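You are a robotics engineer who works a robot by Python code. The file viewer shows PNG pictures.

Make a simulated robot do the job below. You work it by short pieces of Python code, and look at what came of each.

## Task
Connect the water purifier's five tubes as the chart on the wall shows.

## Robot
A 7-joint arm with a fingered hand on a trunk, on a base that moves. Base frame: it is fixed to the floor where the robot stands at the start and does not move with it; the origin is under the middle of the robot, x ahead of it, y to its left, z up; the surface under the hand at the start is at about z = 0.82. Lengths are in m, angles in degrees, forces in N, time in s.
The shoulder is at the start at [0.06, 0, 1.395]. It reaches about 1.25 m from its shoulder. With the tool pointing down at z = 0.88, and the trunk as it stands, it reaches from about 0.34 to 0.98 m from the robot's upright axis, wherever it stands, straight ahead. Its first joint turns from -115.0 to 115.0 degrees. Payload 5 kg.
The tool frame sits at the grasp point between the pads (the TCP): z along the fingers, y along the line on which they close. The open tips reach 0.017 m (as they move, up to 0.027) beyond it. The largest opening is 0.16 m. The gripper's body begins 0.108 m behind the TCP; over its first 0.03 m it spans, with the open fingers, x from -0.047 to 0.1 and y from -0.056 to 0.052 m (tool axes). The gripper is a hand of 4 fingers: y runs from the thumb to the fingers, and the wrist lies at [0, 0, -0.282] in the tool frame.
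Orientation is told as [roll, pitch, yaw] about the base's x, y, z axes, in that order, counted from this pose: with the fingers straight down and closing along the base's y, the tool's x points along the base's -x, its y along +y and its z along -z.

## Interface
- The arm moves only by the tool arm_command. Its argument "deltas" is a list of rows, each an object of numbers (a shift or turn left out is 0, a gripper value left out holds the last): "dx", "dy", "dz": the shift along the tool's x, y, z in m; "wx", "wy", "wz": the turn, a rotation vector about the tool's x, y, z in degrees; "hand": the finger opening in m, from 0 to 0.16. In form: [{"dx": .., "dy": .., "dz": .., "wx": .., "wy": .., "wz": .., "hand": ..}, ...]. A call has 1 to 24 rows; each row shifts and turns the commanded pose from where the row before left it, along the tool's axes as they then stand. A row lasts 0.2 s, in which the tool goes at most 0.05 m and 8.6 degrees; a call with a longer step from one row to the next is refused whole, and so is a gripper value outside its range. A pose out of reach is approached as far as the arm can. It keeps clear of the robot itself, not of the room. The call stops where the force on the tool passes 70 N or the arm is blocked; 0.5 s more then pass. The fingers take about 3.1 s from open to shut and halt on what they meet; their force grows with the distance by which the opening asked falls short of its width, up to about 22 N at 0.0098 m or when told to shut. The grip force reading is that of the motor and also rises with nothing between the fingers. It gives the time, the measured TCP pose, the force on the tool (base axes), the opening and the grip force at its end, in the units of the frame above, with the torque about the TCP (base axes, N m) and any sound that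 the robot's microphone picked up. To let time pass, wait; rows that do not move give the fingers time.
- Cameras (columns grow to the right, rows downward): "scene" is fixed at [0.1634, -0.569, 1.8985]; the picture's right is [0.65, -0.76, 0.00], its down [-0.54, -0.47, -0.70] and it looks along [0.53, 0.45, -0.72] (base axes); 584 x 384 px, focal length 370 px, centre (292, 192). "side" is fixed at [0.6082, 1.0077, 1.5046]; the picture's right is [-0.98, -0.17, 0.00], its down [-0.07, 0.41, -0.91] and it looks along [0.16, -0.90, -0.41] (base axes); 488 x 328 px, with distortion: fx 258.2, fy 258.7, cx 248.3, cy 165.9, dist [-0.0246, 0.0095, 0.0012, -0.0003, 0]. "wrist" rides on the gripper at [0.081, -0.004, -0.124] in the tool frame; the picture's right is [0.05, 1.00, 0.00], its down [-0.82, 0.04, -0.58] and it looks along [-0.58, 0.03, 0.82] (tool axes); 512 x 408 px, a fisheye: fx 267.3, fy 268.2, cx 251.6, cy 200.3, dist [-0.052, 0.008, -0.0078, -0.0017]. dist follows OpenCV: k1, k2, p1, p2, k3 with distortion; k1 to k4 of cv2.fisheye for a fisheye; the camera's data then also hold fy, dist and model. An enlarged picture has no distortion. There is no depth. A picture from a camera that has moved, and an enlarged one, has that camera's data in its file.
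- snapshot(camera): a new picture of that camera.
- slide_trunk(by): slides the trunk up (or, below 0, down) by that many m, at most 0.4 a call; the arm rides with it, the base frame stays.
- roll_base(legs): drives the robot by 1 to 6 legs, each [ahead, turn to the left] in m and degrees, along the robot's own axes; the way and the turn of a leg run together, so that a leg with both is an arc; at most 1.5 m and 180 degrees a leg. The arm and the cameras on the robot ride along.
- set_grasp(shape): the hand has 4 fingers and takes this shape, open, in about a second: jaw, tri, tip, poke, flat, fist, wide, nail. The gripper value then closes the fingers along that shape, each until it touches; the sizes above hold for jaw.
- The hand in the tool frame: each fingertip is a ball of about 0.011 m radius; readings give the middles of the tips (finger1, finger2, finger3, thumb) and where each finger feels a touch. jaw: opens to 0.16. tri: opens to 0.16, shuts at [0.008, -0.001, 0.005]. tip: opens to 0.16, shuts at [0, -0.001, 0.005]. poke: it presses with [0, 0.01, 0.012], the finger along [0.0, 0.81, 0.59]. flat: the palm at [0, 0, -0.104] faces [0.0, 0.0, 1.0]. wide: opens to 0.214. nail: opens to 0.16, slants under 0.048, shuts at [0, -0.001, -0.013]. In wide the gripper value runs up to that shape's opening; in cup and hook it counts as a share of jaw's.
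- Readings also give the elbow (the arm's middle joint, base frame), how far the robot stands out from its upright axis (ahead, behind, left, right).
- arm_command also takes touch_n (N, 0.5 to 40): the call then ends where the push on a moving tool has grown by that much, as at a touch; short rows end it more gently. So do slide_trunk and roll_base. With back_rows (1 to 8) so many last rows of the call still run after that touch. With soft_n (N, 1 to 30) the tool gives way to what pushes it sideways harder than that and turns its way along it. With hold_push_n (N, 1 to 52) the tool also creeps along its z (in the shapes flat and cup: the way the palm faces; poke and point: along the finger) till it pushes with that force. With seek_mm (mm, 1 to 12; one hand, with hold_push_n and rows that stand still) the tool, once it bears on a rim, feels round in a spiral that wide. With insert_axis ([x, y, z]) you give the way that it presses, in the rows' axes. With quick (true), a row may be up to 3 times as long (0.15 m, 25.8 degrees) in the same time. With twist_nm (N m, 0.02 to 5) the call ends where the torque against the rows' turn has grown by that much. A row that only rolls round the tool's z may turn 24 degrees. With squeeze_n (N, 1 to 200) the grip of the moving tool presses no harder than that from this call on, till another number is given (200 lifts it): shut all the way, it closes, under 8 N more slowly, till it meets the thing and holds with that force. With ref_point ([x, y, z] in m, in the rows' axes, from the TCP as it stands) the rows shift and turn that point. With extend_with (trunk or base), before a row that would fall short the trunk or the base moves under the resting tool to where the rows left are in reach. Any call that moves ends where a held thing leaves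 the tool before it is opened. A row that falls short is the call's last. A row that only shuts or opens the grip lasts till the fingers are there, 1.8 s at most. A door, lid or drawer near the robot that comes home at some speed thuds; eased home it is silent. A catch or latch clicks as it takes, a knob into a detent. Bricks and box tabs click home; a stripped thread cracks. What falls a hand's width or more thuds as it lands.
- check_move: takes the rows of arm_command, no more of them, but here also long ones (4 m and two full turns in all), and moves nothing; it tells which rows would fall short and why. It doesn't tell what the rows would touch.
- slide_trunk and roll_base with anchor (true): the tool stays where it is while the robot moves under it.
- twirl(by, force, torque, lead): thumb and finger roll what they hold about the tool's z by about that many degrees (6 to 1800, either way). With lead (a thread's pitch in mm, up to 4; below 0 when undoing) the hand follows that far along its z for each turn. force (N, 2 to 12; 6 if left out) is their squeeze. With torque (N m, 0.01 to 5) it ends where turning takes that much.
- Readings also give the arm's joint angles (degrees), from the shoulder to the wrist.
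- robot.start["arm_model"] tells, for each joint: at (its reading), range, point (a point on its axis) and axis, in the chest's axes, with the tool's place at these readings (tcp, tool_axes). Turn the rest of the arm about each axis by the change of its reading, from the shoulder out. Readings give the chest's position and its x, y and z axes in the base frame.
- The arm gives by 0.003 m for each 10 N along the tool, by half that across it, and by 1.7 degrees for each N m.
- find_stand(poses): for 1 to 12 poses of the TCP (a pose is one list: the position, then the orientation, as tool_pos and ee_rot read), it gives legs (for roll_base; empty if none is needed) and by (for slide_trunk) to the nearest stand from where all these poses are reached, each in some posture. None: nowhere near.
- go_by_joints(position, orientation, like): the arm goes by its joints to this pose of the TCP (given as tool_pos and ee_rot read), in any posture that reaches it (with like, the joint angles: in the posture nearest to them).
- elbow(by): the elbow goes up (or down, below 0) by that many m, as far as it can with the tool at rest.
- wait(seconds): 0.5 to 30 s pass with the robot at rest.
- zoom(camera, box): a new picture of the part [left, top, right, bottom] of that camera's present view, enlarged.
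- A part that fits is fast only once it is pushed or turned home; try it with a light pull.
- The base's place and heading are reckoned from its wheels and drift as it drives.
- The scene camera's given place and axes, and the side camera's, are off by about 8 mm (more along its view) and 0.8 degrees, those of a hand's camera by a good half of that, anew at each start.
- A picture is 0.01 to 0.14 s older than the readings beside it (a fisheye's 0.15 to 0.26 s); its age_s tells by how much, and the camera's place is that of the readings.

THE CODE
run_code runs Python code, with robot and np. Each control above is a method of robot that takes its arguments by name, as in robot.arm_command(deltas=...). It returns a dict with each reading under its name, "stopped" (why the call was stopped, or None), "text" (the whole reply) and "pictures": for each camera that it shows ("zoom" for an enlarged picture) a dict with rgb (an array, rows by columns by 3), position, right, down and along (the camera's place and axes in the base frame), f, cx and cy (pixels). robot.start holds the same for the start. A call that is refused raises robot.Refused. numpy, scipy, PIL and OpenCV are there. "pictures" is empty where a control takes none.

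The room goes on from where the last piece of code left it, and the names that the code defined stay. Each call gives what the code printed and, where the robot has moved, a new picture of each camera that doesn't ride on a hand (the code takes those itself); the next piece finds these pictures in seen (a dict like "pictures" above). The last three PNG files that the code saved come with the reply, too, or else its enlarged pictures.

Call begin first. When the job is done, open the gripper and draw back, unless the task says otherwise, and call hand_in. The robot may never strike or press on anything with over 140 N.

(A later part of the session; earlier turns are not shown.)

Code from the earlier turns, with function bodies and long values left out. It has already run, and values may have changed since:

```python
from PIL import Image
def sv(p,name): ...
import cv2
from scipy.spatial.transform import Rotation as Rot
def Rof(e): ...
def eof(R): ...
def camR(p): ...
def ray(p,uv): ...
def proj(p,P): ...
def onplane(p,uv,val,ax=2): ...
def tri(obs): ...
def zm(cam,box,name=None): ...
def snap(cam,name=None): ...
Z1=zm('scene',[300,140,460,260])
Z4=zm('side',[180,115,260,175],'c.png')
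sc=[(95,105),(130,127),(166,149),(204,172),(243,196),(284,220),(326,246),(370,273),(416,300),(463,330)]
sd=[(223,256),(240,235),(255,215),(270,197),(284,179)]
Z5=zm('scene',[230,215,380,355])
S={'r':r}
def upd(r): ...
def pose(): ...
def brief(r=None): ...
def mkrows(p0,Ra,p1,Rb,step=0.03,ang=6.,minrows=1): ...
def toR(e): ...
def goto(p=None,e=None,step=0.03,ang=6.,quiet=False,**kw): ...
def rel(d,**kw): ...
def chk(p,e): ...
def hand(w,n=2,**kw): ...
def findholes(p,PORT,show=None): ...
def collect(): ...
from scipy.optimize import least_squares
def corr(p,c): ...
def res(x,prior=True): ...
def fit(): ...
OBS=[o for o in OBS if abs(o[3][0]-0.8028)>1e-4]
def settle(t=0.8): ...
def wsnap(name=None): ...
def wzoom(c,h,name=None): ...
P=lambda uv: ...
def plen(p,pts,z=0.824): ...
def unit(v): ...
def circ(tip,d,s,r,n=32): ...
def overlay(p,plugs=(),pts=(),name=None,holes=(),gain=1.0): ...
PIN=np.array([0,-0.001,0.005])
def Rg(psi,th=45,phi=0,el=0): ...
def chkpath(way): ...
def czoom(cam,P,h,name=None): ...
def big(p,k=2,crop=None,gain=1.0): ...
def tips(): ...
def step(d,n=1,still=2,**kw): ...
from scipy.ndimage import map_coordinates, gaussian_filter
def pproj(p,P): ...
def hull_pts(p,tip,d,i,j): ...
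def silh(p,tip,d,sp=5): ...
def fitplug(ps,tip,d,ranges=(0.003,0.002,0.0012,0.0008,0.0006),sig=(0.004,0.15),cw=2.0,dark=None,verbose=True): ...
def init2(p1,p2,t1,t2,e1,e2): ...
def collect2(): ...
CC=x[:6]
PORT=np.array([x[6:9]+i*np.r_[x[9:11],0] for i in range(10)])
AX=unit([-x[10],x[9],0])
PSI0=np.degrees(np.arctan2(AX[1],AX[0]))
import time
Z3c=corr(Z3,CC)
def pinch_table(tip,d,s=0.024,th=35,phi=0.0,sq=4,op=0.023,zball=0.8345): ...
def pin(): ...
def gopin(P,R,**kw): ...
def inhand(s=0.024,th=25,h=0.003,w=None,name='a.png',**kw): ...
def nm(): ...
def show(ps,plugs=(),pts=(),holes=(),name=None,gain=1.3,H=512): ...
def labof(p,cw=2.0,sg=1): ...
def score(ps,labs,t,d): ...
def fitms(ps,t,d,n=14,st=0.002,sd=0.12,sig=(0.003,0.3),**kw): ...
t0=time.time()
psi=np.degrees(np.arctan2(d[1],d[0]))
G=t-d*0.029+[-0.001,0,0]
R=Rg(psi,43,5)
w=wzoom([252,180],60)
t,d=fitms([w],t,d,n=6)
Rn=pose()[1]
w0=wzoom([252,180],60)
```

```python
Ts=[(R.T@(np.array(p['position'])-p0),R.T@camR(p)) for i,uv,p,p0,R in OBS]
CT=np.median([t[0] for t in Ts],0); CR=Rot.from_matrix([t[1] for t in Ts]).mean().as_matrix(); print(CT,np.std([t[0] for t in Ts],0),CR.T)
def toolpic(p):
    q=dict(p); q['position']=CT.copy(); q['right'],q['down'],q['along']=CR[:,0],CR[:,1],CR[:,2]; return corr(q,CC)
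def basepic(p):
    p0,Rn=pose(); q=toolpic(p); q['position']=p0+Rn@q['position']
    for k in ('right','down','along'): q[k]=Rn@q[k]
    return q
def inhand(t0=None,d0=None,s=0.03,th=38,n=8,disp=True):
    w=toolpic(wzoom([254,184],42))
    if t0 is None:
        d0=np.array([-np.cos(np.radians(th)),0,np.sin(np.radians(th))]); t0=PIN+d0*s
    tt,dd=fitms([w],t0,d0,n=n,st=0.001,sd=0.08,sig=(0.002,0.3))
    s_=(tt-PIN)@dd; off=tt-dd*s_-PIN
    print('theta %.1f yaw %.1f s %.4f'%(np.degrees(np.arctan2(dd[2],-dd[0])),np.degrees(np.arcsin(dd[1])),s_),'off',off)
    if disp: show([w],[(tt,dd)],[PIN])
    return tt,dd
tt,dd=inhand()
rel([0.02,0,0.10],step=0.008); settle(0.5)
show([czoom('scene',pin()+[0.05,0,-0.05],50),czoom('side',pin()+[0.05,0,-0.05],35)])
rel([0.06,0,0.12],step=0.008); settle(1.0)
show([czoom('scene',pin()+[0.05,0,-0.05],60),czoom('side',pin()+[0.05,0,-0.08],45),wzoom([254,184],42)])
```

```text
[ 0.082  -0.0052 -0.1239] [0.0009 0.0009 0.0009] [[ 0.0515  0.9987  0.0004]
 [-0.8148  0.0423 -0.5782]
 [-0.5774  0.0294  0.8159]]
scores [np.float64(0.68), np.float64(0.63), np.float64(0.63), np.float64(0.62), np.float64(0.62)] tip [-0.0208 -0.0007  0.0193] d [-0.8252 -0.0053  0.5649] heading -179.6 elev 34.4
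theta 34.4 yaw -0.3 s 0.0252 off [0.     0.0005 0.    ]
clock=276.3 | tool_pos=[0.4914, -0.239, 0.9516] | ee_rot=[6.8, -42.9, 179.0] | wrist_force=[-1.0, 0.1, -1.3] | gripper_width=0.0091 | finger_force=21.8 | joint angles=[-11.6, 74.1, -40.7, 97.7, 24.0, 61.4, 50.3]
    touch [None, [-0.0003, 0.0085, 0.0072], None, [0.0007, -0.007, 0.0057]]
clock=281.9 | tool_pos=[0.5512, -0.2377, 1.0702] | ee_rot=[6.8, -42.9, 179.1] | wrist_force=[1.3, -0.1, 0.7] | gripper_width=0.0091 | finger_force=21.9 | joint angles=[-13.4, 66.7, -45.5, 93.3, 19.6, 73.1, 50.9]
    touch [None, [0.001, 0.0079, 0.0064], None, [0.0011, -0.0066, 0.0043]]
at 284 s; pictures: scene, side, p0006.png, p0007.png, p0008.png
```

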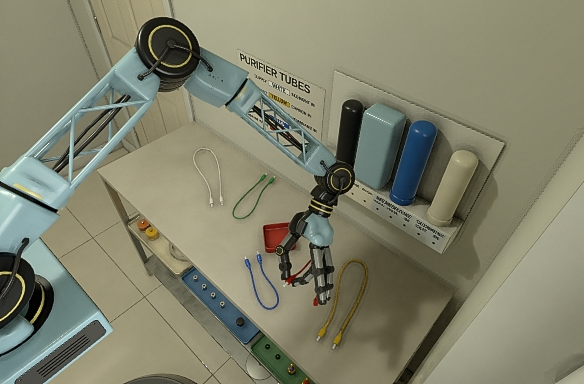

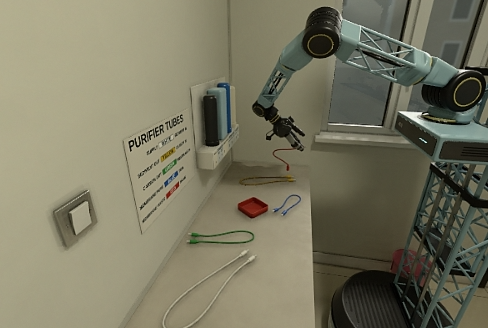

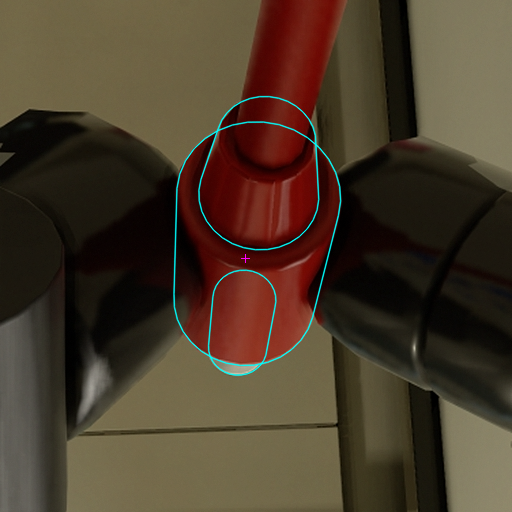

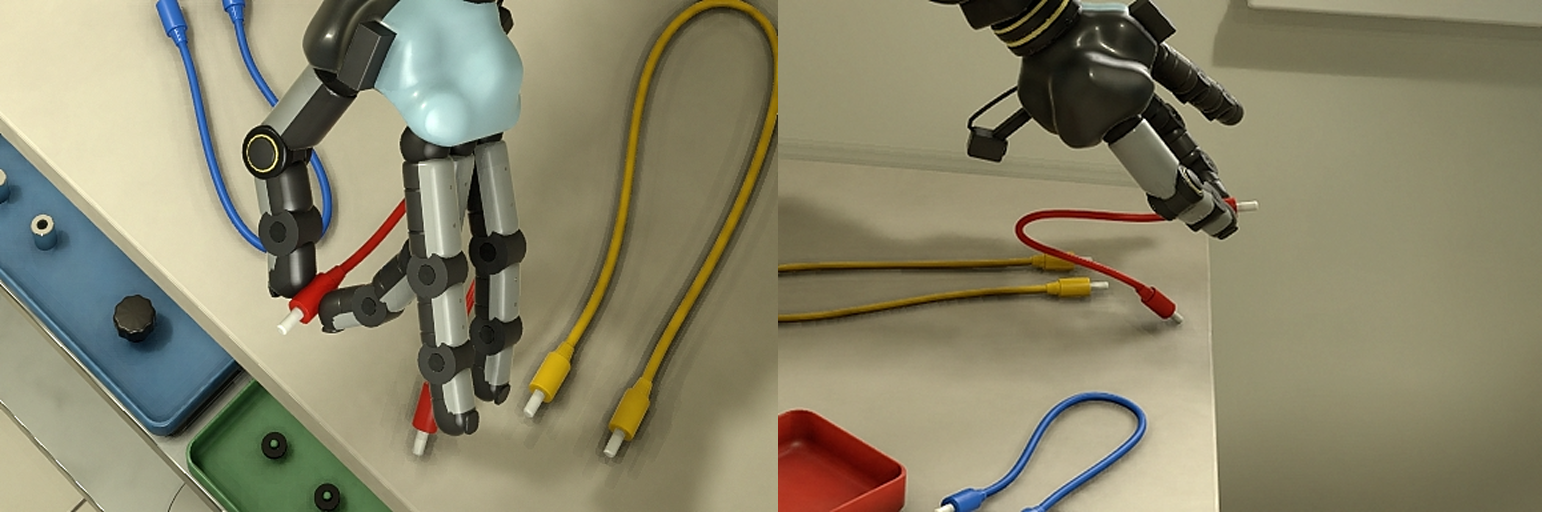

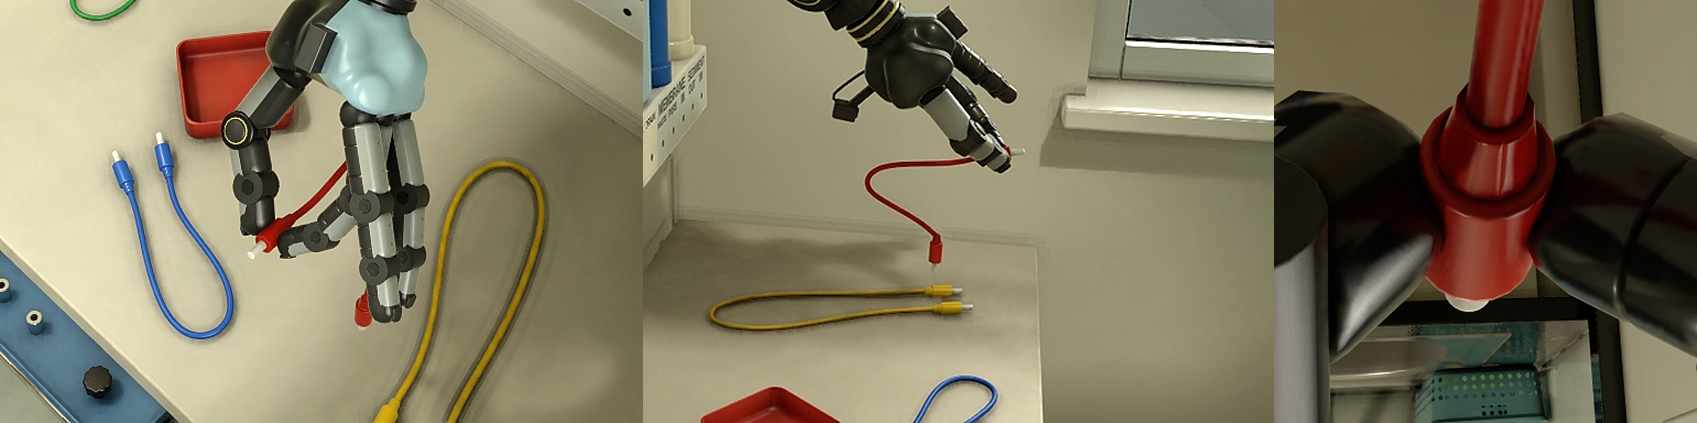

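```python
for P,R in [([0.60,-0.24,1.10],Rg(-135,40,0)),([0.66,-0.24,1.10],Rg(-90,40,-10)),([0.74,-0.25,1.09],Rg(-45,38,-35)),([0.82,-0.265,1.06],Rg(PSI0,35,-70))]:
    r=gopin(P,R,step=0.012,ang=4)
    if r['stopped']: break
settle(1.5)
show([czoom('scene',pin()+[-0.05,0,-0.05],60),czoom('side',pin()+[-0.05,0,-0.08],45)])
tt,dd=inhand(tt,dd)
```

```text
clock=289.8 | tool_pos=[0.6027, -0.2391, 1.1054] | ee_rot=[-0.1, -39.9, -135.3] | wrist_force=[0.3, 0.0, -0.5] | gripper_width=0.009 | finger_force=22.5 | joint angles=[-21.6, 59.2, -44.1, 100.0, 4.7, 54.5, 28.7]
    touch [None, [0.0006, 0.0069, 0.0068], None, [0.001, -0.0075, 0.0049]]
clock=292.7 | tool_pos=[0.6616, -0.2364, 1.1023] | ee_rot=[-12.8, -39.5, -81.6] | wrist_force=[-0.2, 0.4, -0.8] | gripper_width=0.009 | finger_force=22.0 | joint angles=[-25.7, 55.9, -40.9, 106.3, -14.1, 33.6, 6.2]
    touch [None, [0.0, 0.0067, 0.006], None, [0.0005, -0.0066, 0.0049]]
clock=295.9 | tool_pos=[0.7385, -0.2457, 1.0936] | ee_rot=[-41.5, -30.2, -20.9] | wrist_force=[-0.1, 0.2, -0.3] | gripper_width=0.009 | finger_force=21.7 | joint angles=[-27.9, 61.0, -41.6, 104.1, -37.4, 23.8, -17.1]
    touch [None, [0.0012, 0.007, 0.0073], None, [0.0013, -0.0072, 0.0051]]
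clock=299.8 | tool_pos=[0.8184, -0.2606, 1.0605] | ee_rot=[-73.2, -11.0, 31.5] | wrist_force=[0.1, 0.3, -0.9] | gripper_width=0.0092 | finger_force=21.6 | joint angles=[-40.7, 87.2, -57.8, 105.0, -117.0, 17.9, 40.4]
    touch [None, [0.0012, 0.0067, 0.0075], None, [0.0005, -0.0062, 0.0046]]
scores [np.float64(0.55), np.float64(0.54), np.float64(0.53), np.float64(0.53), np.float64(0.53)] tip [-0.0196 -0.0037  0.022 ] d [-0.8036 -0.0889  0.5885] heading -173.7 elev 36.1
theta 36.2 yaw -5.1 s 0.0260 off [ 0.0013 -0.0004  0.0017]
at 301 s; pictures: scene, side, p0009.png, p0010.png
```

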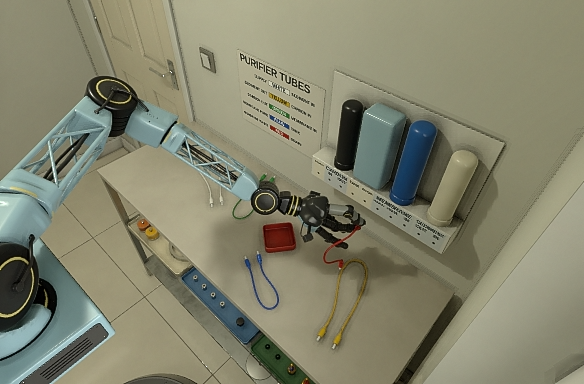

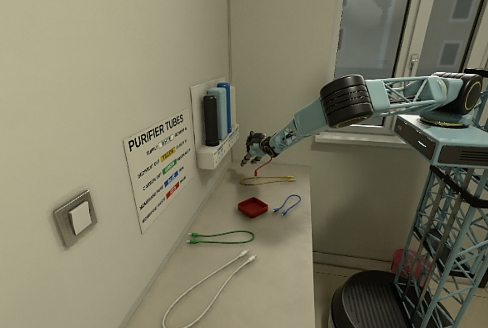

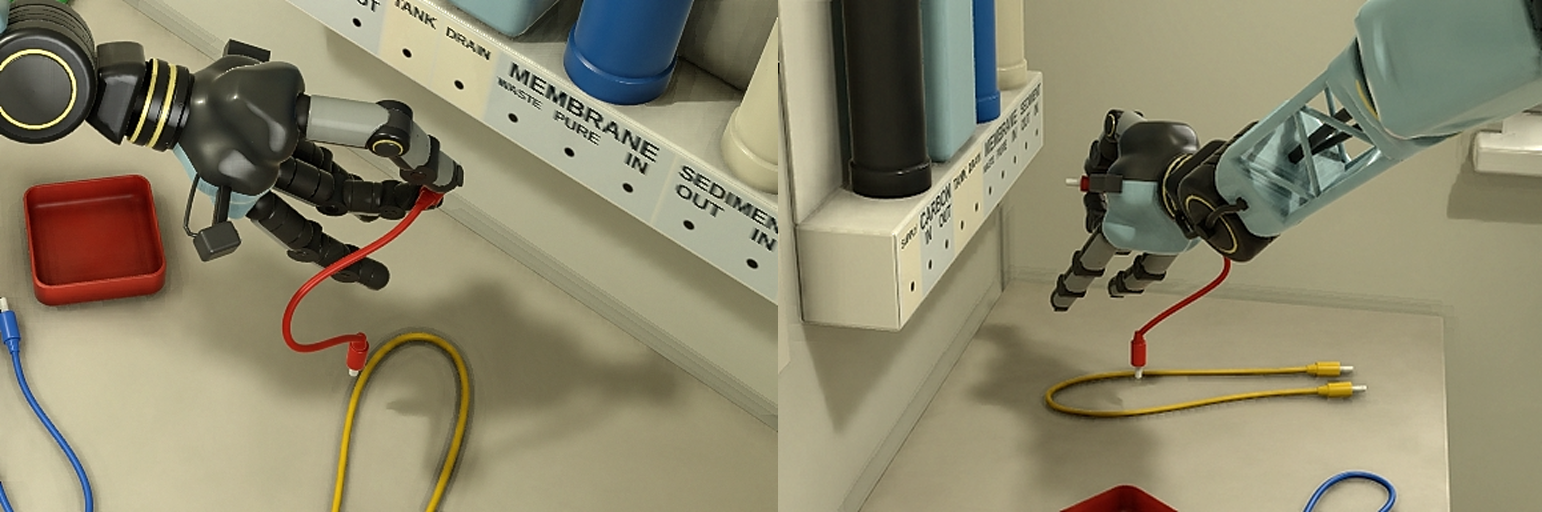

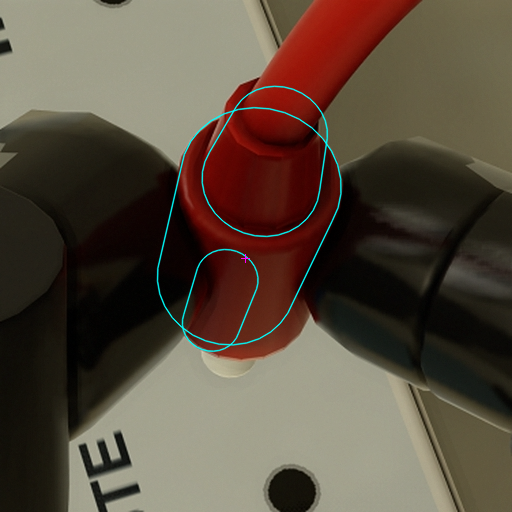

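```python
def ringpts(p,tip,d,s,r,side,lim=0.2,n=60):
    Q=circ(tip,d,s,r,n); c=tip-d*s; nr=(Q-c)/r; v=unit(p['position']-c); vp=unit(v-(v@d)*d)
    k=(nr@vp)*side>lim; Q=Q[k]; uv=pproj(p,Q); tg=pproj(p,Q+np.cross(d,nr[k])*1e-4)-uv
    N=np.c_[tg[:,1],-tg[:,0]]; N/=np.linalg.norm(N,axis=1,keepdims=True)
    N*=np.sign(((uv-pproj(p,c))*N).sum(1))[:,None]
    return Q,uv,N
def handpts(p,t,d):
    out=[]
    for s,r,side,lim,w in [(0.0005,0.0029,1,0.55,2.),(0.015,0.0071,1,0.35,1.),(0.039,0.0070,1,0.3,1.),(0.039,0.0071,-1,0.3,.7),(0.049,0.004,1,0.0,.5)]:
        Q,uv,N=ringpts(p,t,d,s,r,side,lim)
        for q,u,n in zip(Q,uv,N):
            if side<0 and abs((q-(t-d*s))[1])<0.0048: continue
            out.append((q,u,n,w))
    for X,u,n,k,w in silh(p,t,d,sp=8):
        s=(t-X)@d
        if k==0 and 0.0012<s<0.0145: out.append((X,u,n,1.5*w))
        if k==2 and 0.040<s<0.048: out.append((X,u,n,.5*w))
    return out
def fithand(p,t,d,ranges=(0.0012,0.0008,0.0005,0.0004),sig=(0.0015,0.15),lab=None):
    lab=labof(p,1.5,1.2) if lab is None else lab; t0=t.copy(); d0=d.copy()
    for rg in ranges:
        ppm=p['f']/0.16; Rr=rg*ppm; ts=np.arange(-Rr,Rr+.01,0.5); M=[]; sc=0; sw=0
        for X,u,n,w in handpts(p,t,d):
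            U=u+np.outer(ts,n); v=np.stack([map_coordinates(lab[...,c],[U[:,1],U[:,0]],order=1,mode='nearest') for c in range(3)],1)
            g=np.linalg.norm(np.gradient(v,axis=0),axis=1); j=int(np.argmax(g*(1-0.3*(ts/Rr)**2)))
            sc+=w*np.tanh(g[len(ts)//2-2:len(ts)//2+3].max()/1.0); sw+=w
            if j==0 or j==len(ts)-1 or g[j]<0.25: continue
            M.append((X,U[j],n,w*min(1,g[j])))
        X=np.array([m[0] for m in M]);U=np.array([m[1] for m in M]);N=np.array([m[2] for m in M]);W=np.sqrt([m[3] for m in M])
        c=t-d*0.028; a1=unit(np.cross(d,[0,1,0.]));a2=np.cross(d,a1)
        rot=lambda x: Rot.from_rotvec(x[3]*a1+x[4]*a2)
        tf=lambda x,X: c+rot(x).apply(X-c)+x[:3]
        f=lambda x: np.r_[((pproj(p,tf(x,X))-U)*N).sum(1)*W/1.5,(tf(x,c)-(t0-d0*0.028))/sig[0]*2,(rot(x).apply(d)-d0)/sig[1]]
        s=least_squares(f,np.zeros(5),loss='cauchy',x_scale=[.001]*3+[.02]*2)
        t,d=tf(s.x,t),rot(s.x).apply(d)
    return sc/sw,t,d
def inhand(t0=None,d0=None,s=0.029,th=36,n=10,disp=True,w=None):
    w=toolpic(w or wzoom([254,184],42)); lab=labof(w,1.5,1.2); rng=np.random.default_rng(0); out=[]
    if t0 is None:
        d0=np.array([-np.cos(np.radians(th)),0,np.sin(np.radians(th))]); t0=PIN+d0*s
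    for i in range(n):
        d=unit(d0+rng.normal(size=3)*0.05*(i>0)); t=t0-d0*0.028+d*0.028+rng.normal(size=3)*0.0007*(i>0)
        try: out.append(fithand(w,t,d,lab=lab))
        except Exception as e: pass
    out.sort(key=lambda o:-o[0]); _,tt,dd=out[0]
    s_=(tt-PIN)@dd; off=tt-dd*s_-PIN
    print([round(float(o[0]),2) for o in out[:4]],'tip',tt,'theta %.1f yaw %.1f s %.4f'%(np.degrees(np.arctan2(dd[2],-dd[0])),np.degrees(np.arcsin(dd[1])),s_),'off',off)
    if disp:
        im=np.clip(np.asarray(w['rgb'])*1.7,0,255).astype(np.uint8); im2=im.copy()
        for X,u,nn,ww in handpts(w,tt,dd): cv2.circle(im2,(int(round(u[0])),int(round(u[1]))),1,(0,255,255),-1)
        Image.fromarray(np.hstack([im[40:440,100:412],im2[40:440,100:412]])).save(nm())
    return tt,dd
tt,dd=inhand(th=35)
```

```text
[0.68, 0.68, 0.65, 0.64] tip [-0.0264  0.0003  0.0301] theta 39.3 yaw 2.2 s 0.0364 off [ 0.0017 -0.0001  0.0021]
at 301 s; pictures: p0011.png
```

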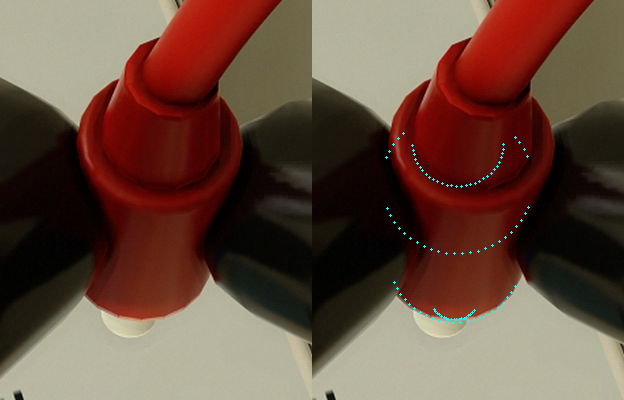

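```python
RINGS={'tip':(0.0008,0.0031),'front':(0.0153,0.0071),'rear':(0.0387,0.0071),'boot':(0.049,0.0042)}
def ringfit(p,picks,t,d,off=(0,0),sig=0.002):
    t=np.array(t,float); d=unit(d); a1=unit(np.cross(d,[0.01,1,0.02]));a2=np.cross(d,a1); c=t-d*0.028
    def po(x):
        dn=Rot.from_rotvec(x[3]*a1+x[4]*a2).apply(d); return c+x[:3]+dn*0.028,dn
    def f(x):
        tn,dn=po(x); o=[]
        for k,pts in picks.items():
            uv=pproj(p,circ(tn,dn,*RINGS[k],n=90)).astype(np.float32)
            o+=[cv2.pointPolygonTest(uv*10,(float(a+off[0])*10,float(b+off[1])*10),True)/10/1.5 for a,b in pts]
        return np.r_[o,x[:3]/sig]
    s=least_squares(f,np.zeros(5),x_scale=[.001]*3+[.02]*2,diff_step=None,jac=lambda x:np.array([(f(x+e)-f(x-e))/(2*e.sum()) for e in np.diag([5e-5]*3+[2e-3]*2)]).T)
    tt,dd=po(s.x); print('rms px',np.sqrt(np.mean(s.fun[:-3]**2))*1.5); return tt,dd
def report(tt,dd):
    s_=(tt-PIN)@dd; off=tt-dd*s_-PIN
    print('tip',tt,'theta %.1f yaw %.1f s %.4f'%(np.degrees(np.arctan2(dd[2],-dd[0])),np.degrees(np.arcsin(dd[1])),s_),'off',off)
def showhand(w,tt,dd,gain=1.7):
    im=np.clip(np.asarray(w['rgb'])*gain,0,255).astype(np.uint8); im2=im.copy()
    for k in RINGS:
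        for u in pproj(w,circ(tt,dd,*RINGS[k],n=40)): cv2.circle(im2,(int(round(u[0])),int(round(u[1]))),1,(0,255,255),-1)
    Image.fromarray(np.hstack([im[40:440,100:412],im2[40:440,100:412]])).save(nm())
w=toolpic(wzoom([254,184],42))
picks={'tip':[(102,320),(112,332),(128,337),(145,332),(154,321)],'front':[(87,297),(110,313),(140,319),(170,316),(190,305),(207,281)],
'rear':[(80,140),(86,112),(105,92),(241,135),(232,108),(100,186),(130,206),(160,210),(200,197),(230,170)],'boot':[(123,80),(135,105),(165,117),(200,112),(218,97),(135,52),(155,40)]}
d0=np.array([-np.cos(.6),0,np.sin(.6)])
tt,dd=ringfit(w,picks,PIN+d0*0.029,d0,off=(100,40)); report(tt,dd); showhand(w,tt,dd)
```

```text
rms px 2.3483813096092696
tip [-0.0231 -0.0015  0.0213] theta 30.3 yaw -2.0 s 0.0282 off [0.0012 0.0005 0.0021]
at 301 s; pictures: p0012.png
```

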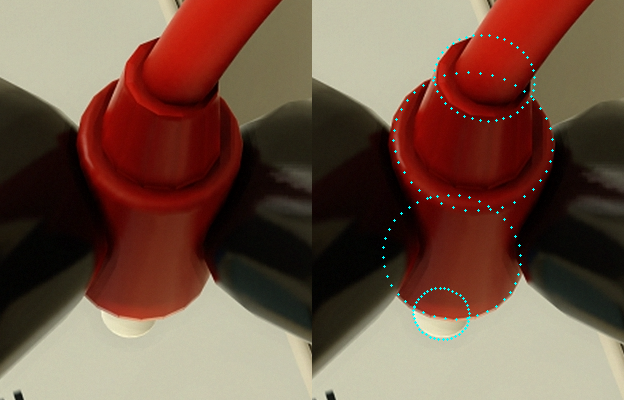

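```python
def alignR(dd,phi,ax=None):
    ax=AX if ax is None else ax
    th=np.degrees(np.arctan2(dd[2],-dd[0])); R=Rg(PSI0,th,phi); v=R@dd; c=np.cross(v,ax)
    return Rot.from_rotvec(unit(c)*np.arcsin(np.linalg.norm(c))).as_matrix()@R if np.linalg.norm(c)>1e-6 else R
def locate(ids,verbose=True):
    # true tool pose from the holes seen by the wrist camera
    p0,Rn=pose(); full=basepic(snap('wrist')); ob=[]
    for i in ids:
        if not 0<=i<10: continue
        u=proj(full,PORT[i])
        if not(50<u[0]<460 and 36<u[1]<370): continue
        z=zm('wrist',[u[0]-35,u[1]-35,u[0]+35,u[1]+35]); h=findholes(basepic(z),PORT[i:i+1])
        if 0 in h: ob.append((i,h[0][0],toolpic(z)))
    def f(x):
        R=Rot.from_rotvec(x[3:]).as_matrix()@Rn; p=p0+x[:3]
        return np.r_[np.concatenate([(pproj(z,R.T@(PORT[i]-p))-uv)/1.0 for i,uv,z in ob]+[np.zeros(0)]),x[:3]/0.0008,x[3:]/0.003]
    s=least_squares(f,np.zeros(6),x_scale=0.001,loss='soft_l1'); x=s.x
    if verbose: print('holes',[o[0] for o in ob],'corr mm',np.round(x[:3]*1000,1),'deg',np.round(np.degrees(x[3:]),2),'res',np.round(s.fun[:-6],1))
    return p0+x[:3],Rot.from_rotvec(x[3:]).as_matrix()@Rn
LAT=np.array([-AX[1],AX[0],0]); UP=np.array([0,0,1.])
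def err(k,p,R,tt):
    e=p+R@tt-PORT[k]; return np.array([e@AX,e@LAT,e[2]])
k=5; R=alignR(dd,-70)
goto(PORT[k]-AX*0.022-R@tt,R,step=0.008,ang=2,touch_n=3); settle(1.0)
p,Rt=locate(range(k-2,k+4)); e=err(k,p,Rt,tt); print('tip err mm',e*1000,'axis',Rt@dd)
w=wzoom([254,200],55); show([toolpic(w)],[(tt,dd)],holes=[]); show([czoom('scene',PORT[k]-AX*0.03,22),czoom('side',PORT[k]-AX*0.03,15)])
```

```text
clock=304.6 | tool_pos=[0.87, -0.2603, 1.0474] | ee_rot=[-71.9, -8.5, 27.6] | wrist_force=[-0.6, 0.3, 0.5] | gripper_width=0.0092 | finger_force=22.0 | joint angles=[-34.6, 83.6, -53.3, 94.2, -84.3, 19.2, 0.2]
    touch [None, [0.0013, 0.0077, 0.0072], None, [0.0002, -0.0074, 0.0046]]
holes [3, 4, 5, 7, 8] corr mm [-0.2  0.6 -0.7] deg [-0.03  0.02  0.05] res [-0.   0.1  0.2  0.1  0.  -0.2 -0.1 -0.1  0.   0.1]
tip err mm [-23.8839   0.1133   0.108 ] axis [ 0.9995 -0.0297  0.0047]
at 306 s; pictures: scene, side, p0013.png, p0014.png
```

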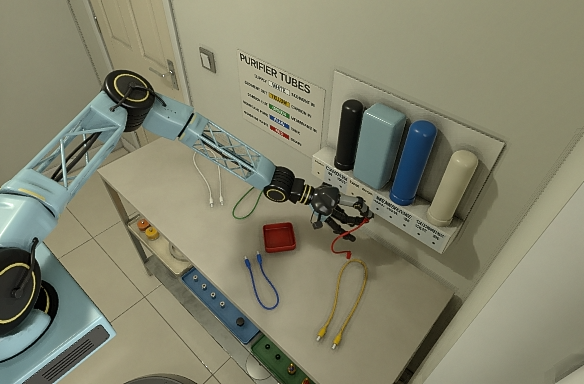

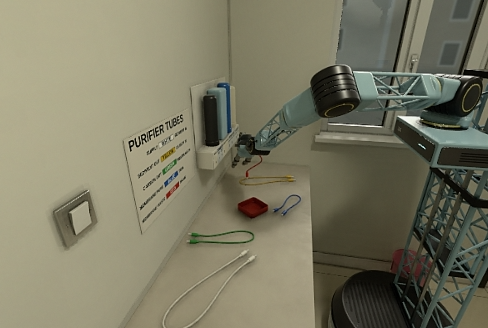

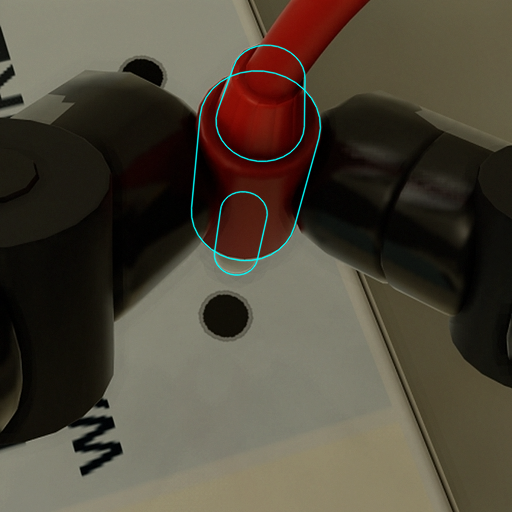

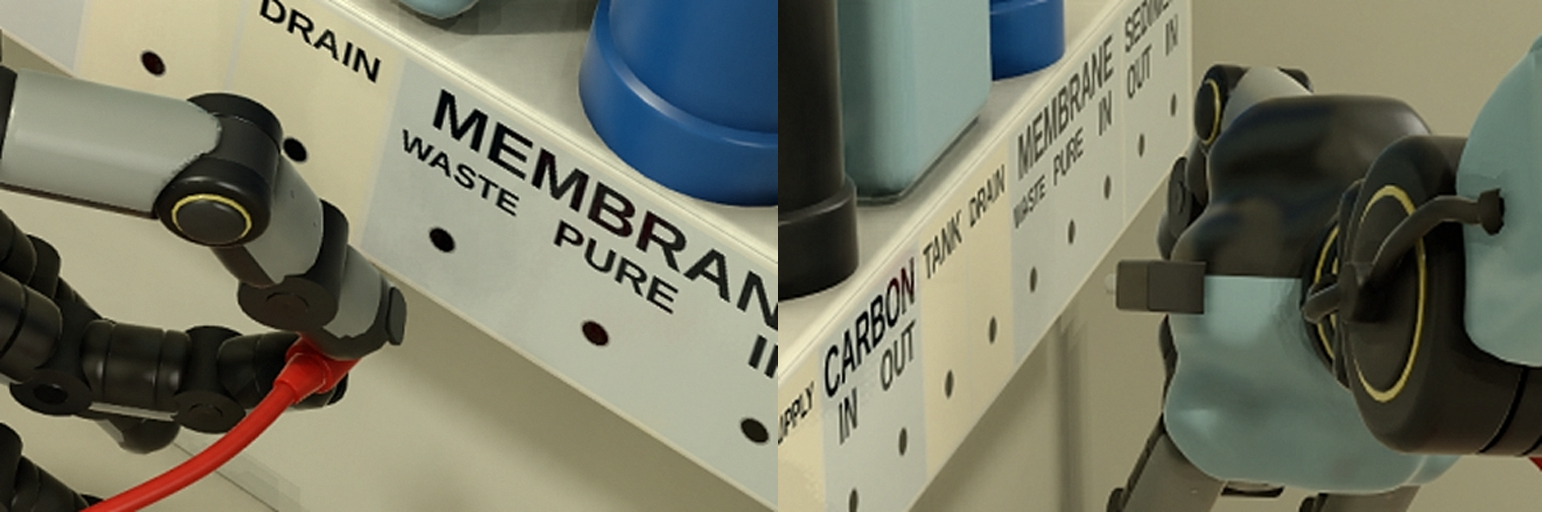

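```python
def F(): 
    r=S['r']; f=np.array(r.get('mean force') or r['wrist_force']); return np.array([f@AX,f@LAT,f[2]])
def mv(v,n=1,**kw): return step(v[0]*AX+v[1]*LAT+v[2]*UP,n=n,**kw)
mv([-0.003-e[0],-e[1],-e[2]],n=7,still=4); 
p,Rt=locate(range(k-2,k+4)); e=err(k,p,Rt,tt); print('tip err mm',e*1000)
w0=wzoom([250,200],30)
mv([0,-e[1],-e[2]])
for i in range(7):
    r=mv([0.002,0,0],n=1,still=4); print(i,r['stopped'],np.round(err(k,*pose(),tt)*1000,1),F(),r['gripper_width'],[l for l in r['text'].split('\n') if 'sound' in l or 'hear' in l])
    if F()[0]<-5 or r['stopped']: break
show([w0,wzoom([250,190],42),czoom('scene',PORT[k]-AX*0.02,15)])
```

```text
holes [3, 4, 6, 7, 8] corr mm [ 0.4  0.7 -1.3] deg [-0.    0.02  0.11] res [ 0.2 -0.1  0.   0.1 -0.2 -0.1  0.1  0.1  0.2  0.1]
tip err mm [-2.7186  0.0744 -0.5113]
0 None [-0.5 -0.   1.1] [0.0473 0.0914 0.07  ] 0.0092 []
1 None [3.1 0.2 2.2] [ 0.1585  0.0547 -0.56  ] 0.0091 []
2 None [ 3.8 -0.8  0.5] [-1.7116  0.71   -0.98  ] 0.0092 []
3 None [ 4.8  0.2 -0.1] [-3.2668  0.8645 -0.7   ] 0.0092 []
4 None [7.  0.  0.2] [-3.4123  0.7101 -1.14  ] 0.0092 []
5 None [8.2 0.2 0.5] [-4.2396  0.6058 -1.64  ] 0.0092 []
6 None [10.7 -0.8  1. ] [-7.5961  1.1174 -1.68  ] 0.0093 []
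at 317 s; pictures: scene, side, p0015.png
```

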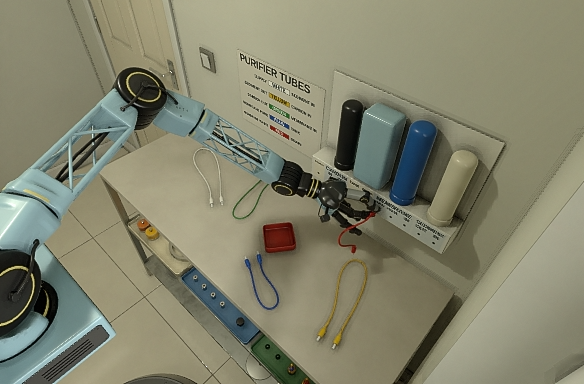

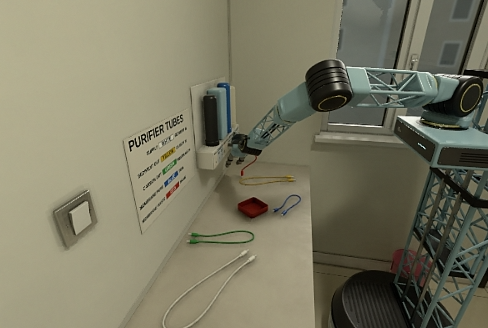

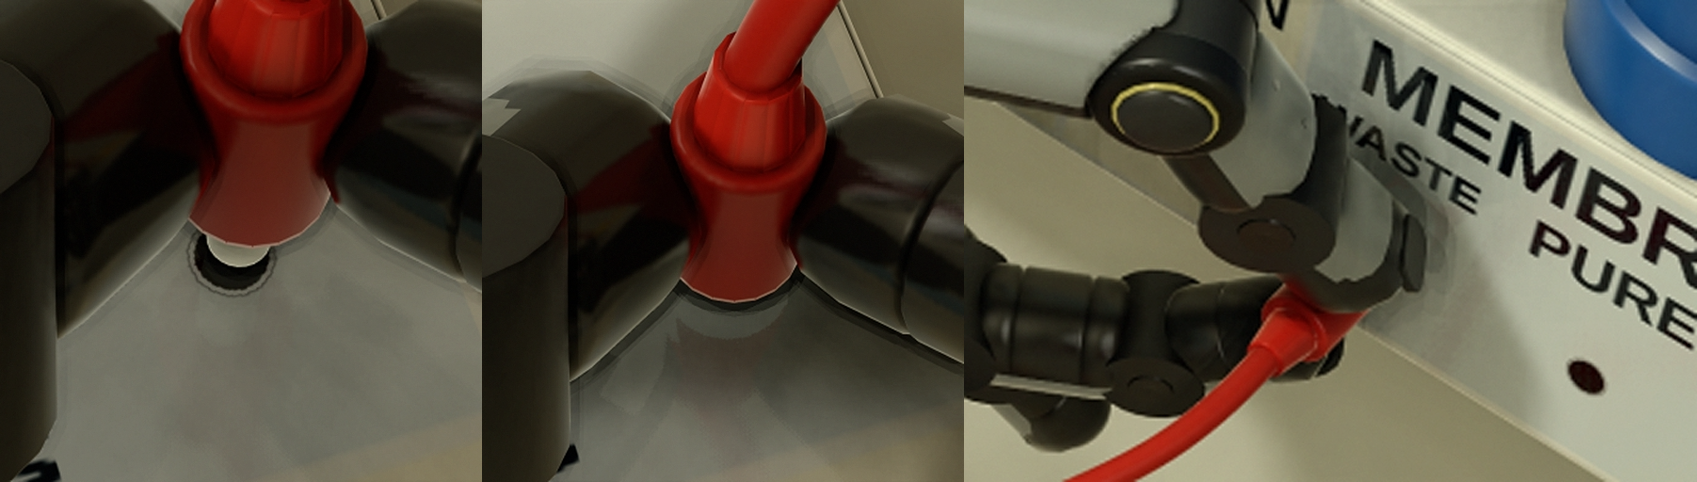

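```python
KN={'clock','tool_pos','ee_rot','wrist_force','mean force','wrist_torque','gripper_width','finger_force','shape','fingertips','touch','joint angles','elbow','trunk travel left (down, up)','robot x, y, heading','stands out','chest position','chest axes',"joints allow a turn about the tool's z of"}
def extra(r): return [l for l in r['text'].split('\n') if l.split(':')[0] not in KN]
for i in range(9):
    r=mv([0.001,0,0],n=1,still=4); print(i,np.round(err(k,*pose(),tt)*1000,1),np.round(F(),1),r['gripper_width'],r.get('touch'),extra(r))
    if F()[0]<-20 or r['stopped']: break
p,Rt=locate(range(k-2,k+4)); e=err(k,p,Rt,tt); print('tip err mm',e*1000)
show([wzoom([250,190],42),czoom('scene',PORT[k]-AX*0.02,15)])
```

```text
0 [11.1 -0.8  1. ] [-8.5  1.2 -1.9] 0.0093 [None, [0.0006, 0.0073, 0.007], None, [0.0013, -0.0072, 0.0053]] []
1 [11.3 -0.3  1.8] [-9.7  1.3 -1.5] 0.0093 [None, [0.001, 0.007, 0.0074], None, [0.0011, -0.0063, 0.0044]] []
2 [11.7 -0.4  1.8] [-10.5   1.6  -2.2] 0.0091 [None, [0.0006, 0.0063, 0.0067], None, [0.0006, -0.0067, 0.005]] []
3 [12.2 -0.8  0.9] [-12.3   1.8  -1.7] 0.0091 [None, [0.0006, 0.0072, 0.0073], None, [0.0002, -0.0074, 0.005]] []
4 [12.4 -0.9  0.9] [-12.6   2.   -1.4] 0.0092 [None, [0.0016, 0.0068, 0.0063], None, [0.0005, -0.0069, 0.0052]] []
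5 [14.3 -1.4  1. ] [-9.9  1.6 -1.4] 0.0092 [None, [0.0009, 0.0068, 0.0054], None, [0.0012, -0.0068, 0.0054]] ['heard: snap']
6 [15.1  0.5  0.2] [-10.9   1.7  -1.3] 0.0092 [None, [0.0016, 0.0075, 0.0065], None, [-0.0004, -0.0076, 0.0055]] []
7 [15.2  0.4  0.2] [-12.9   1.5  -1.6] 0.0092 [None, [0.0005, 0.0072, 0.0061], None, [0.0, -0.0078, 0.0064]] []
8 [15.3  0.5  0.2] [-14.5   0.3  -1.2] 0.0091 [None, [0.0013, 0.0068, 0.0059], None, [-0.0011, -0.0091, 0.0085]] []
holes [3, 4, 6, 7, 8] corr mm [ 0.1 -0.3  0.2] deg [ 0.07 -0.    0.05] res [-2.3  0.6  1.3 -0.6  0.1  0.1 -0.3 -0.1 -0.1  0.3]
tip err mm [15.4328  0.1892  0.466 ]
at 328 s; pictures: scene, side, p0016.png
```

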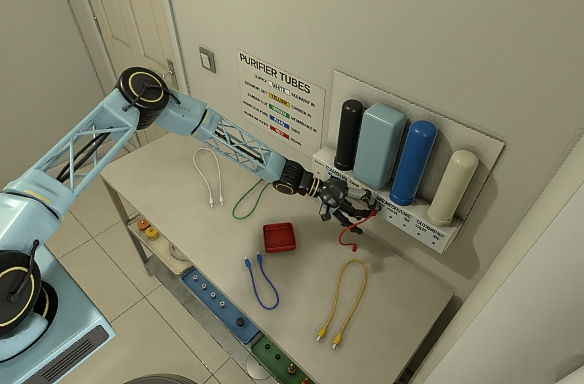

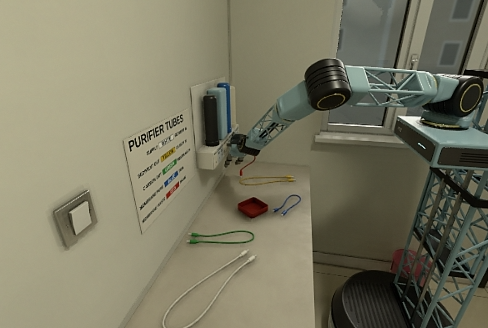

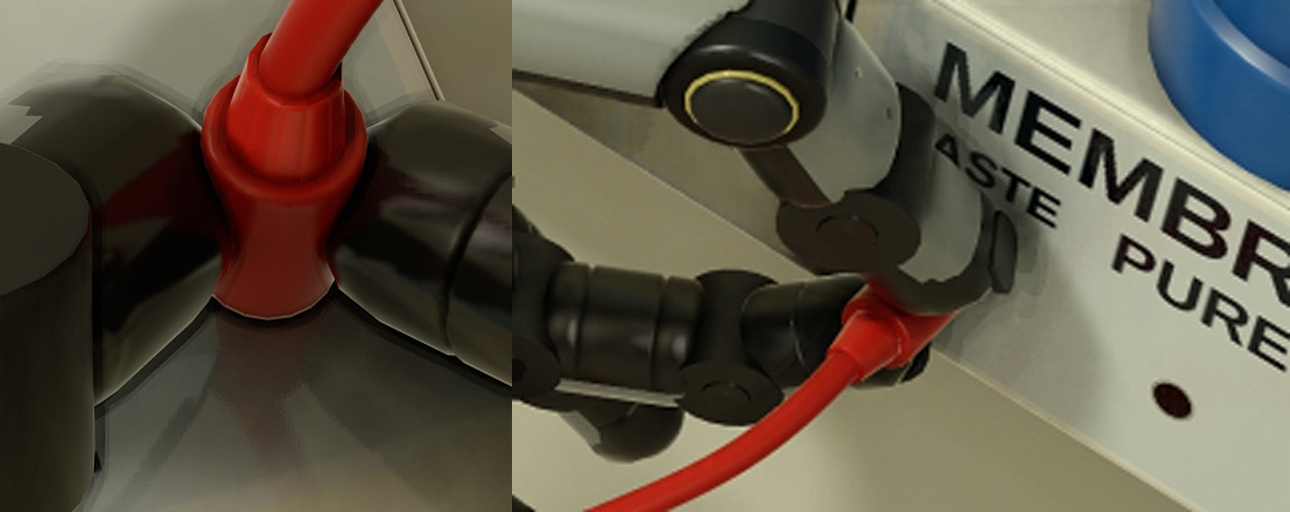

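```python
def tug(k,tt,lim=3.0):
    for i in range(14):
        f=F()[0]; r=mv([-0.002 if f<-5 else -0.001,0,0],n=1,still=4); print(i,np.round(err(k,*pose(),tt)*1000,1),np.round(F(),1),extra(r))
        if F()[0]>lim or r['stopped']: break
    mv([0.0003*F()[0]+0.001,0,0],still=4); print('relaxed',np.round(F(),1))
tug(k,tt)
hand(0.03,2); settle(0.5); brief()
Rn=pose()[1]
rel(-Rn[:,2]*0.03-AX*0.025,step=0.006,touch_n=3); settle(1.5)
show([wzoom([250,190],80),czoom('scene',PORT[k]-AX*0.05-[0,0,0.05],45)])
```

```text
0 [15.2  0.6  0.2] [-10.    0.9  -1.2] []
1 [15.1  0.7  0.2] [-6.9  0.2 -1.2] []
2 [15.   1.   0.1] [-2.4  0.3 -0.9] []
3 [15.1  1.   1.7] [ 1.1 -1.7 -0.3] []
4 [15.   1.1  1.6] [ 3.2 -1.1  0.5] []
relaxed [ 0.5 -0.7  0.8]
clock=338.0 | tool_pos=[0.9083, -0.2594, 1.0481] | ee_rot=[-72.0, -8.5, 27.7] | wrist_force=[-0.8, 0.0, 0.3] | mean force=[-0.2, -0.21, -0.16] | gripper_width=0.0307 | finger_force=0.0 | joint angles=[-30.2, 82.1, -49.7, 87.5, -78.6, 23.0, -10.2]
clock=340.6 | tool_pos=[0.8697, -0.2358, 1.055] | ee_rot=[-72.0, -8.5, 27.7] | wrist_force=[-0.7, -0.6, -0.8] | gripper_width=0.0311 | finger_force=0.1 | joint angles=[-35.9, 81.6, -52.0, 95.0, -81.6, 20.9, -3.5]
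at 342 s; pictures: scene, side, p0017.png
```

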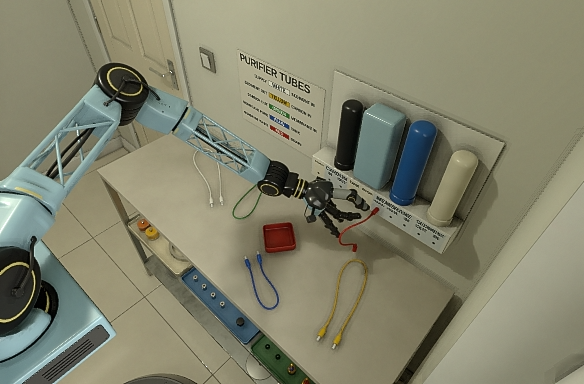

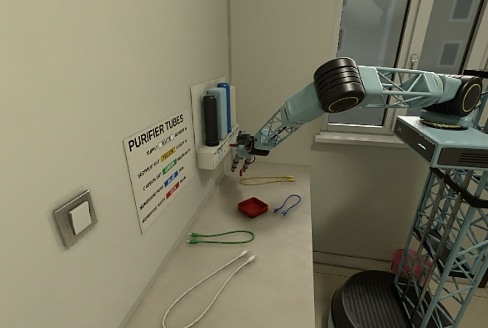

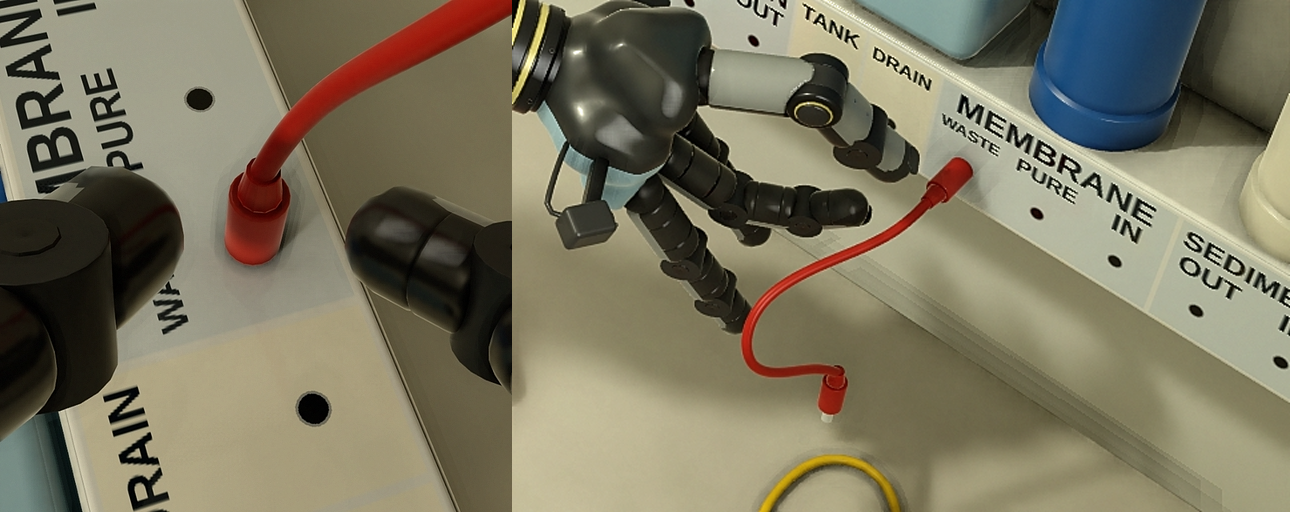

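```python
gopin([0.78,-0.13,1.07],Rg(0,35,-60),step=0.015,quiet=True)
hand(0.1,1)
gopin([0.74,-0.17,0.97],Rg(-40,35,0),step=0.02,ang=5); settle(1.5)
Pc=np.array([0.84,-0.29,0.90])
H1=wzoom(Pc,90); SCz=czoom('scene',[0.85,-0.28,0.96],50); SDz=czoom('side',[0.85,-0.28,0.96],35)
show([H1],H=512); show([SCz,SDz],H=384)
print(SCz['rgb'].shape,SDz['rgb'].shape)
```

```text
clock=350.8 | tool_pos=[0.7379, -0.1707, 0.9736] | ee_rot=[0.3, -35.3, -40.1] | wrist_force=[-0.7, -0.4, 0.4] | gripper_width=0.0992 | finger_force=0.1 | joint angles=[1.7, 53.9, -6.0, 115.6, -140.8, 23.9, 85.4]
(384, 584, 3) (327, 488, 3)
at 352 s; pictures: scene, side, p0018.png, p0019.png
```

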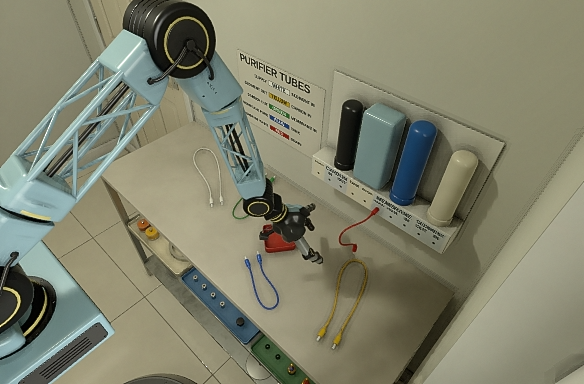

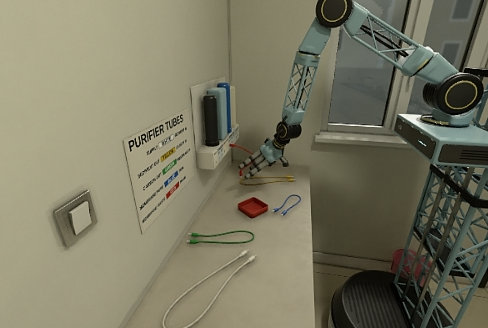

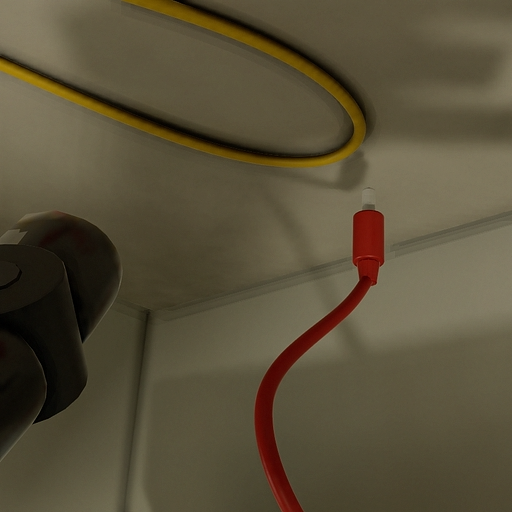

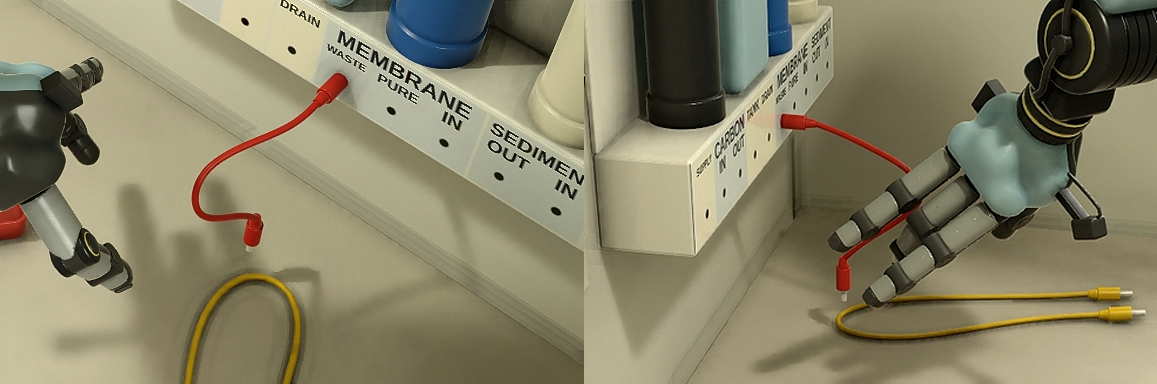

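```python
sds=328/384*327/328
known={'scene':[(Z1,uv,PORT[i]) for i,uv in enumerate(sc)]+[(Z5,(311,219),np.array([0.6556,-0.2349,0.8345])),(Z5,(349,220),np.array([0.685,-0.2681,0.828]))],
       'side':[(Z4,uv,PORT[i]) for i,uv in enumerate(sd)]+[(Z4,(341,107),PORT[9])]}
sdp=lambda u,v:((u-584)*327/384,v*327/384)
marks=[[('scene',SCz,(248,249)),('side',SDz,sdp(844,300)),('w',H1,(368,190))],
       [('scene',Z5,(329,344)),('side',SDz,sdp(1145,313)),('w',Z3c,(108,148))],
       [('scene',Z5,(364,362)),('side',SDz,sdp(1132,293)),('w',Z3c,(73,156))],
       [('scene',Z5,(128,115)),('w',Z3c,(425,235))],[('scene',Z5,(162,100)),('w',Z3c,(403,275))]]
def fres(x):
    c={'scene':x[:6],'side':x[6:12]}; o=[]
    for cam,l in known.items():
        for p,uv,P in l: o+=list((pproj(corr(p,c[cam]),P)-uv)/p['f']*1.3/0.001)
    for m,X in zip(marks,x[12:].reshape(-1,3)):
        for cam,p,uv in m:
            q=p if cam=='w' else corr(p,c[cam]); o+=list((pproj(q,X)-uv)/p['f']*np.linalg.norm(X-q['position'])/0.0015)
    X=x[12:].reshape(-1,3); o+=list((X[1:,2]-0.828)/0.003)
    return np.r_[o,x[:3]/0.008,x[3:6]/0.014,x[6:9]/0.008,x[9:12]/0.014]
X0=[tri([(p,uv) for _,p,uv in m])[0] for m in marks]
s=least_squares(fres,np.r_[np.zeros(12),np.ravel(X0)],x_scale=0.001,loss='soft_l1')
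FC={'scene':s.x[:6],'side':s.x[6:12]}; print(FC,s.x[12:].reshape(-1,3),np.round(s.fun,1))
def czoom(cam,P,h,name=None):
    base=corr(robot.start['pictures'][cam],FC[cam]); u=proj(base,np.array(P,float)); Hh,Ww=base['rgb'].shape[:2]; a=Ww/Hh
    u=[np.clip(u[0],h*a,Ww-h*a),np.clip(u[1],h,Hh-h)]
    return corr(zm(cam,[u[0]-h*a,u[1]-h,u[0]+h*a,u[1]+h],name),FC[cam])
SCc=corr(SCz,FC['scene'])
def curve(p1,pts1,p2,pts2):
    q=np.array(pts2,float); t=np.r_[0,np.cumsum(np.linalg.norm(np.diff(q,axis=0),axis=1))]; T=np.linspace(0,t[-1],200); Q=np.c_[np.interp(T,t,q[:,0]),np.interp(T,t,q[:,1])]
    for u in pts1:
        b=min(((tri([(p1,u),(p2,v)])) for v in Q),key=lambda o:o[1][0]); print(u,b)
curve(SCc,[(256,217),(235,215),(210,216),(197,205),(200,180),(220,160)],H1,[(367,280),(345,308),(300,345),(270,380),(263,420),(270,465),(292,510)])
```

```text
{'scene': array([-0.0059, -0.0059, -0.0054,  0.0026,  0.0056, -0.0128]), 'side': array([-0.0041, -0.0009, -0.0104,  0.0047,  0.0118, -0.0021])} [[ 0.8594 -0.2499  0.8611]
 [ 0.5549 -0.3406  0.829 ]
 [ 0.5646 -0.3804  0.8312]
 [ 0.6171  0.0301  0.8285]
 [ 0.6599  0.0119  0.8303]] [ 0.3  0.3  0.3 -0.4  0.6 -0.3  0.2 -0.4  0.2 -0.6 -0.3  0.3 -0.1 -0.1 -0.2 -0.3 -0.6  0.6  0.  -0.5 -0.1 -0.7 -0.5  1.6 -0.2  0.1 -0.3 -0.1  0.3
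  0.1  0.  -0.4 -0.2  0.2  0.1 -0.1 -0.1 -0.6 -0.2  0.2 -0.9 -0.1 -0.4  0.9 -0.5 -0.4  0.3  0.1  0.1  0.3  2.4  0.3  0.1  0.8  0.3  0.3  0.3  0.
  0.4  1.2  0.7  0.3  0.3  1.1  0.2  0.8 -0.7 -0.7 -0.7  0.2  0.4 -0.9 -0.5 -0.1 -1.3  0.3  0.8 -0.1]
(256, 217) (array([ 0.841 , -0.2592,  0.9345]), [0.0, 0.0])
(235, 215) (array([ 0.827 , -0.2466,  0.9402]), [0.0, 0.0])
(210, 216) (array([ 0.8014, -0.2371,  0.9569]), [0.0003, 0.0003])
(197, 205) (array([ 0.7821, -0.2338,  0.9876]), [0.0001, 0.0001])
(200, 180) (array([ 0.7885, -0.2292,  1.0101]), [0.0, 0.0])
(220, 160) (array([ 0.8058, -0.2358,  1.0168]), [0.0049, 0.0049])
at 352 s; pictures: none, as the robot has not moved
```

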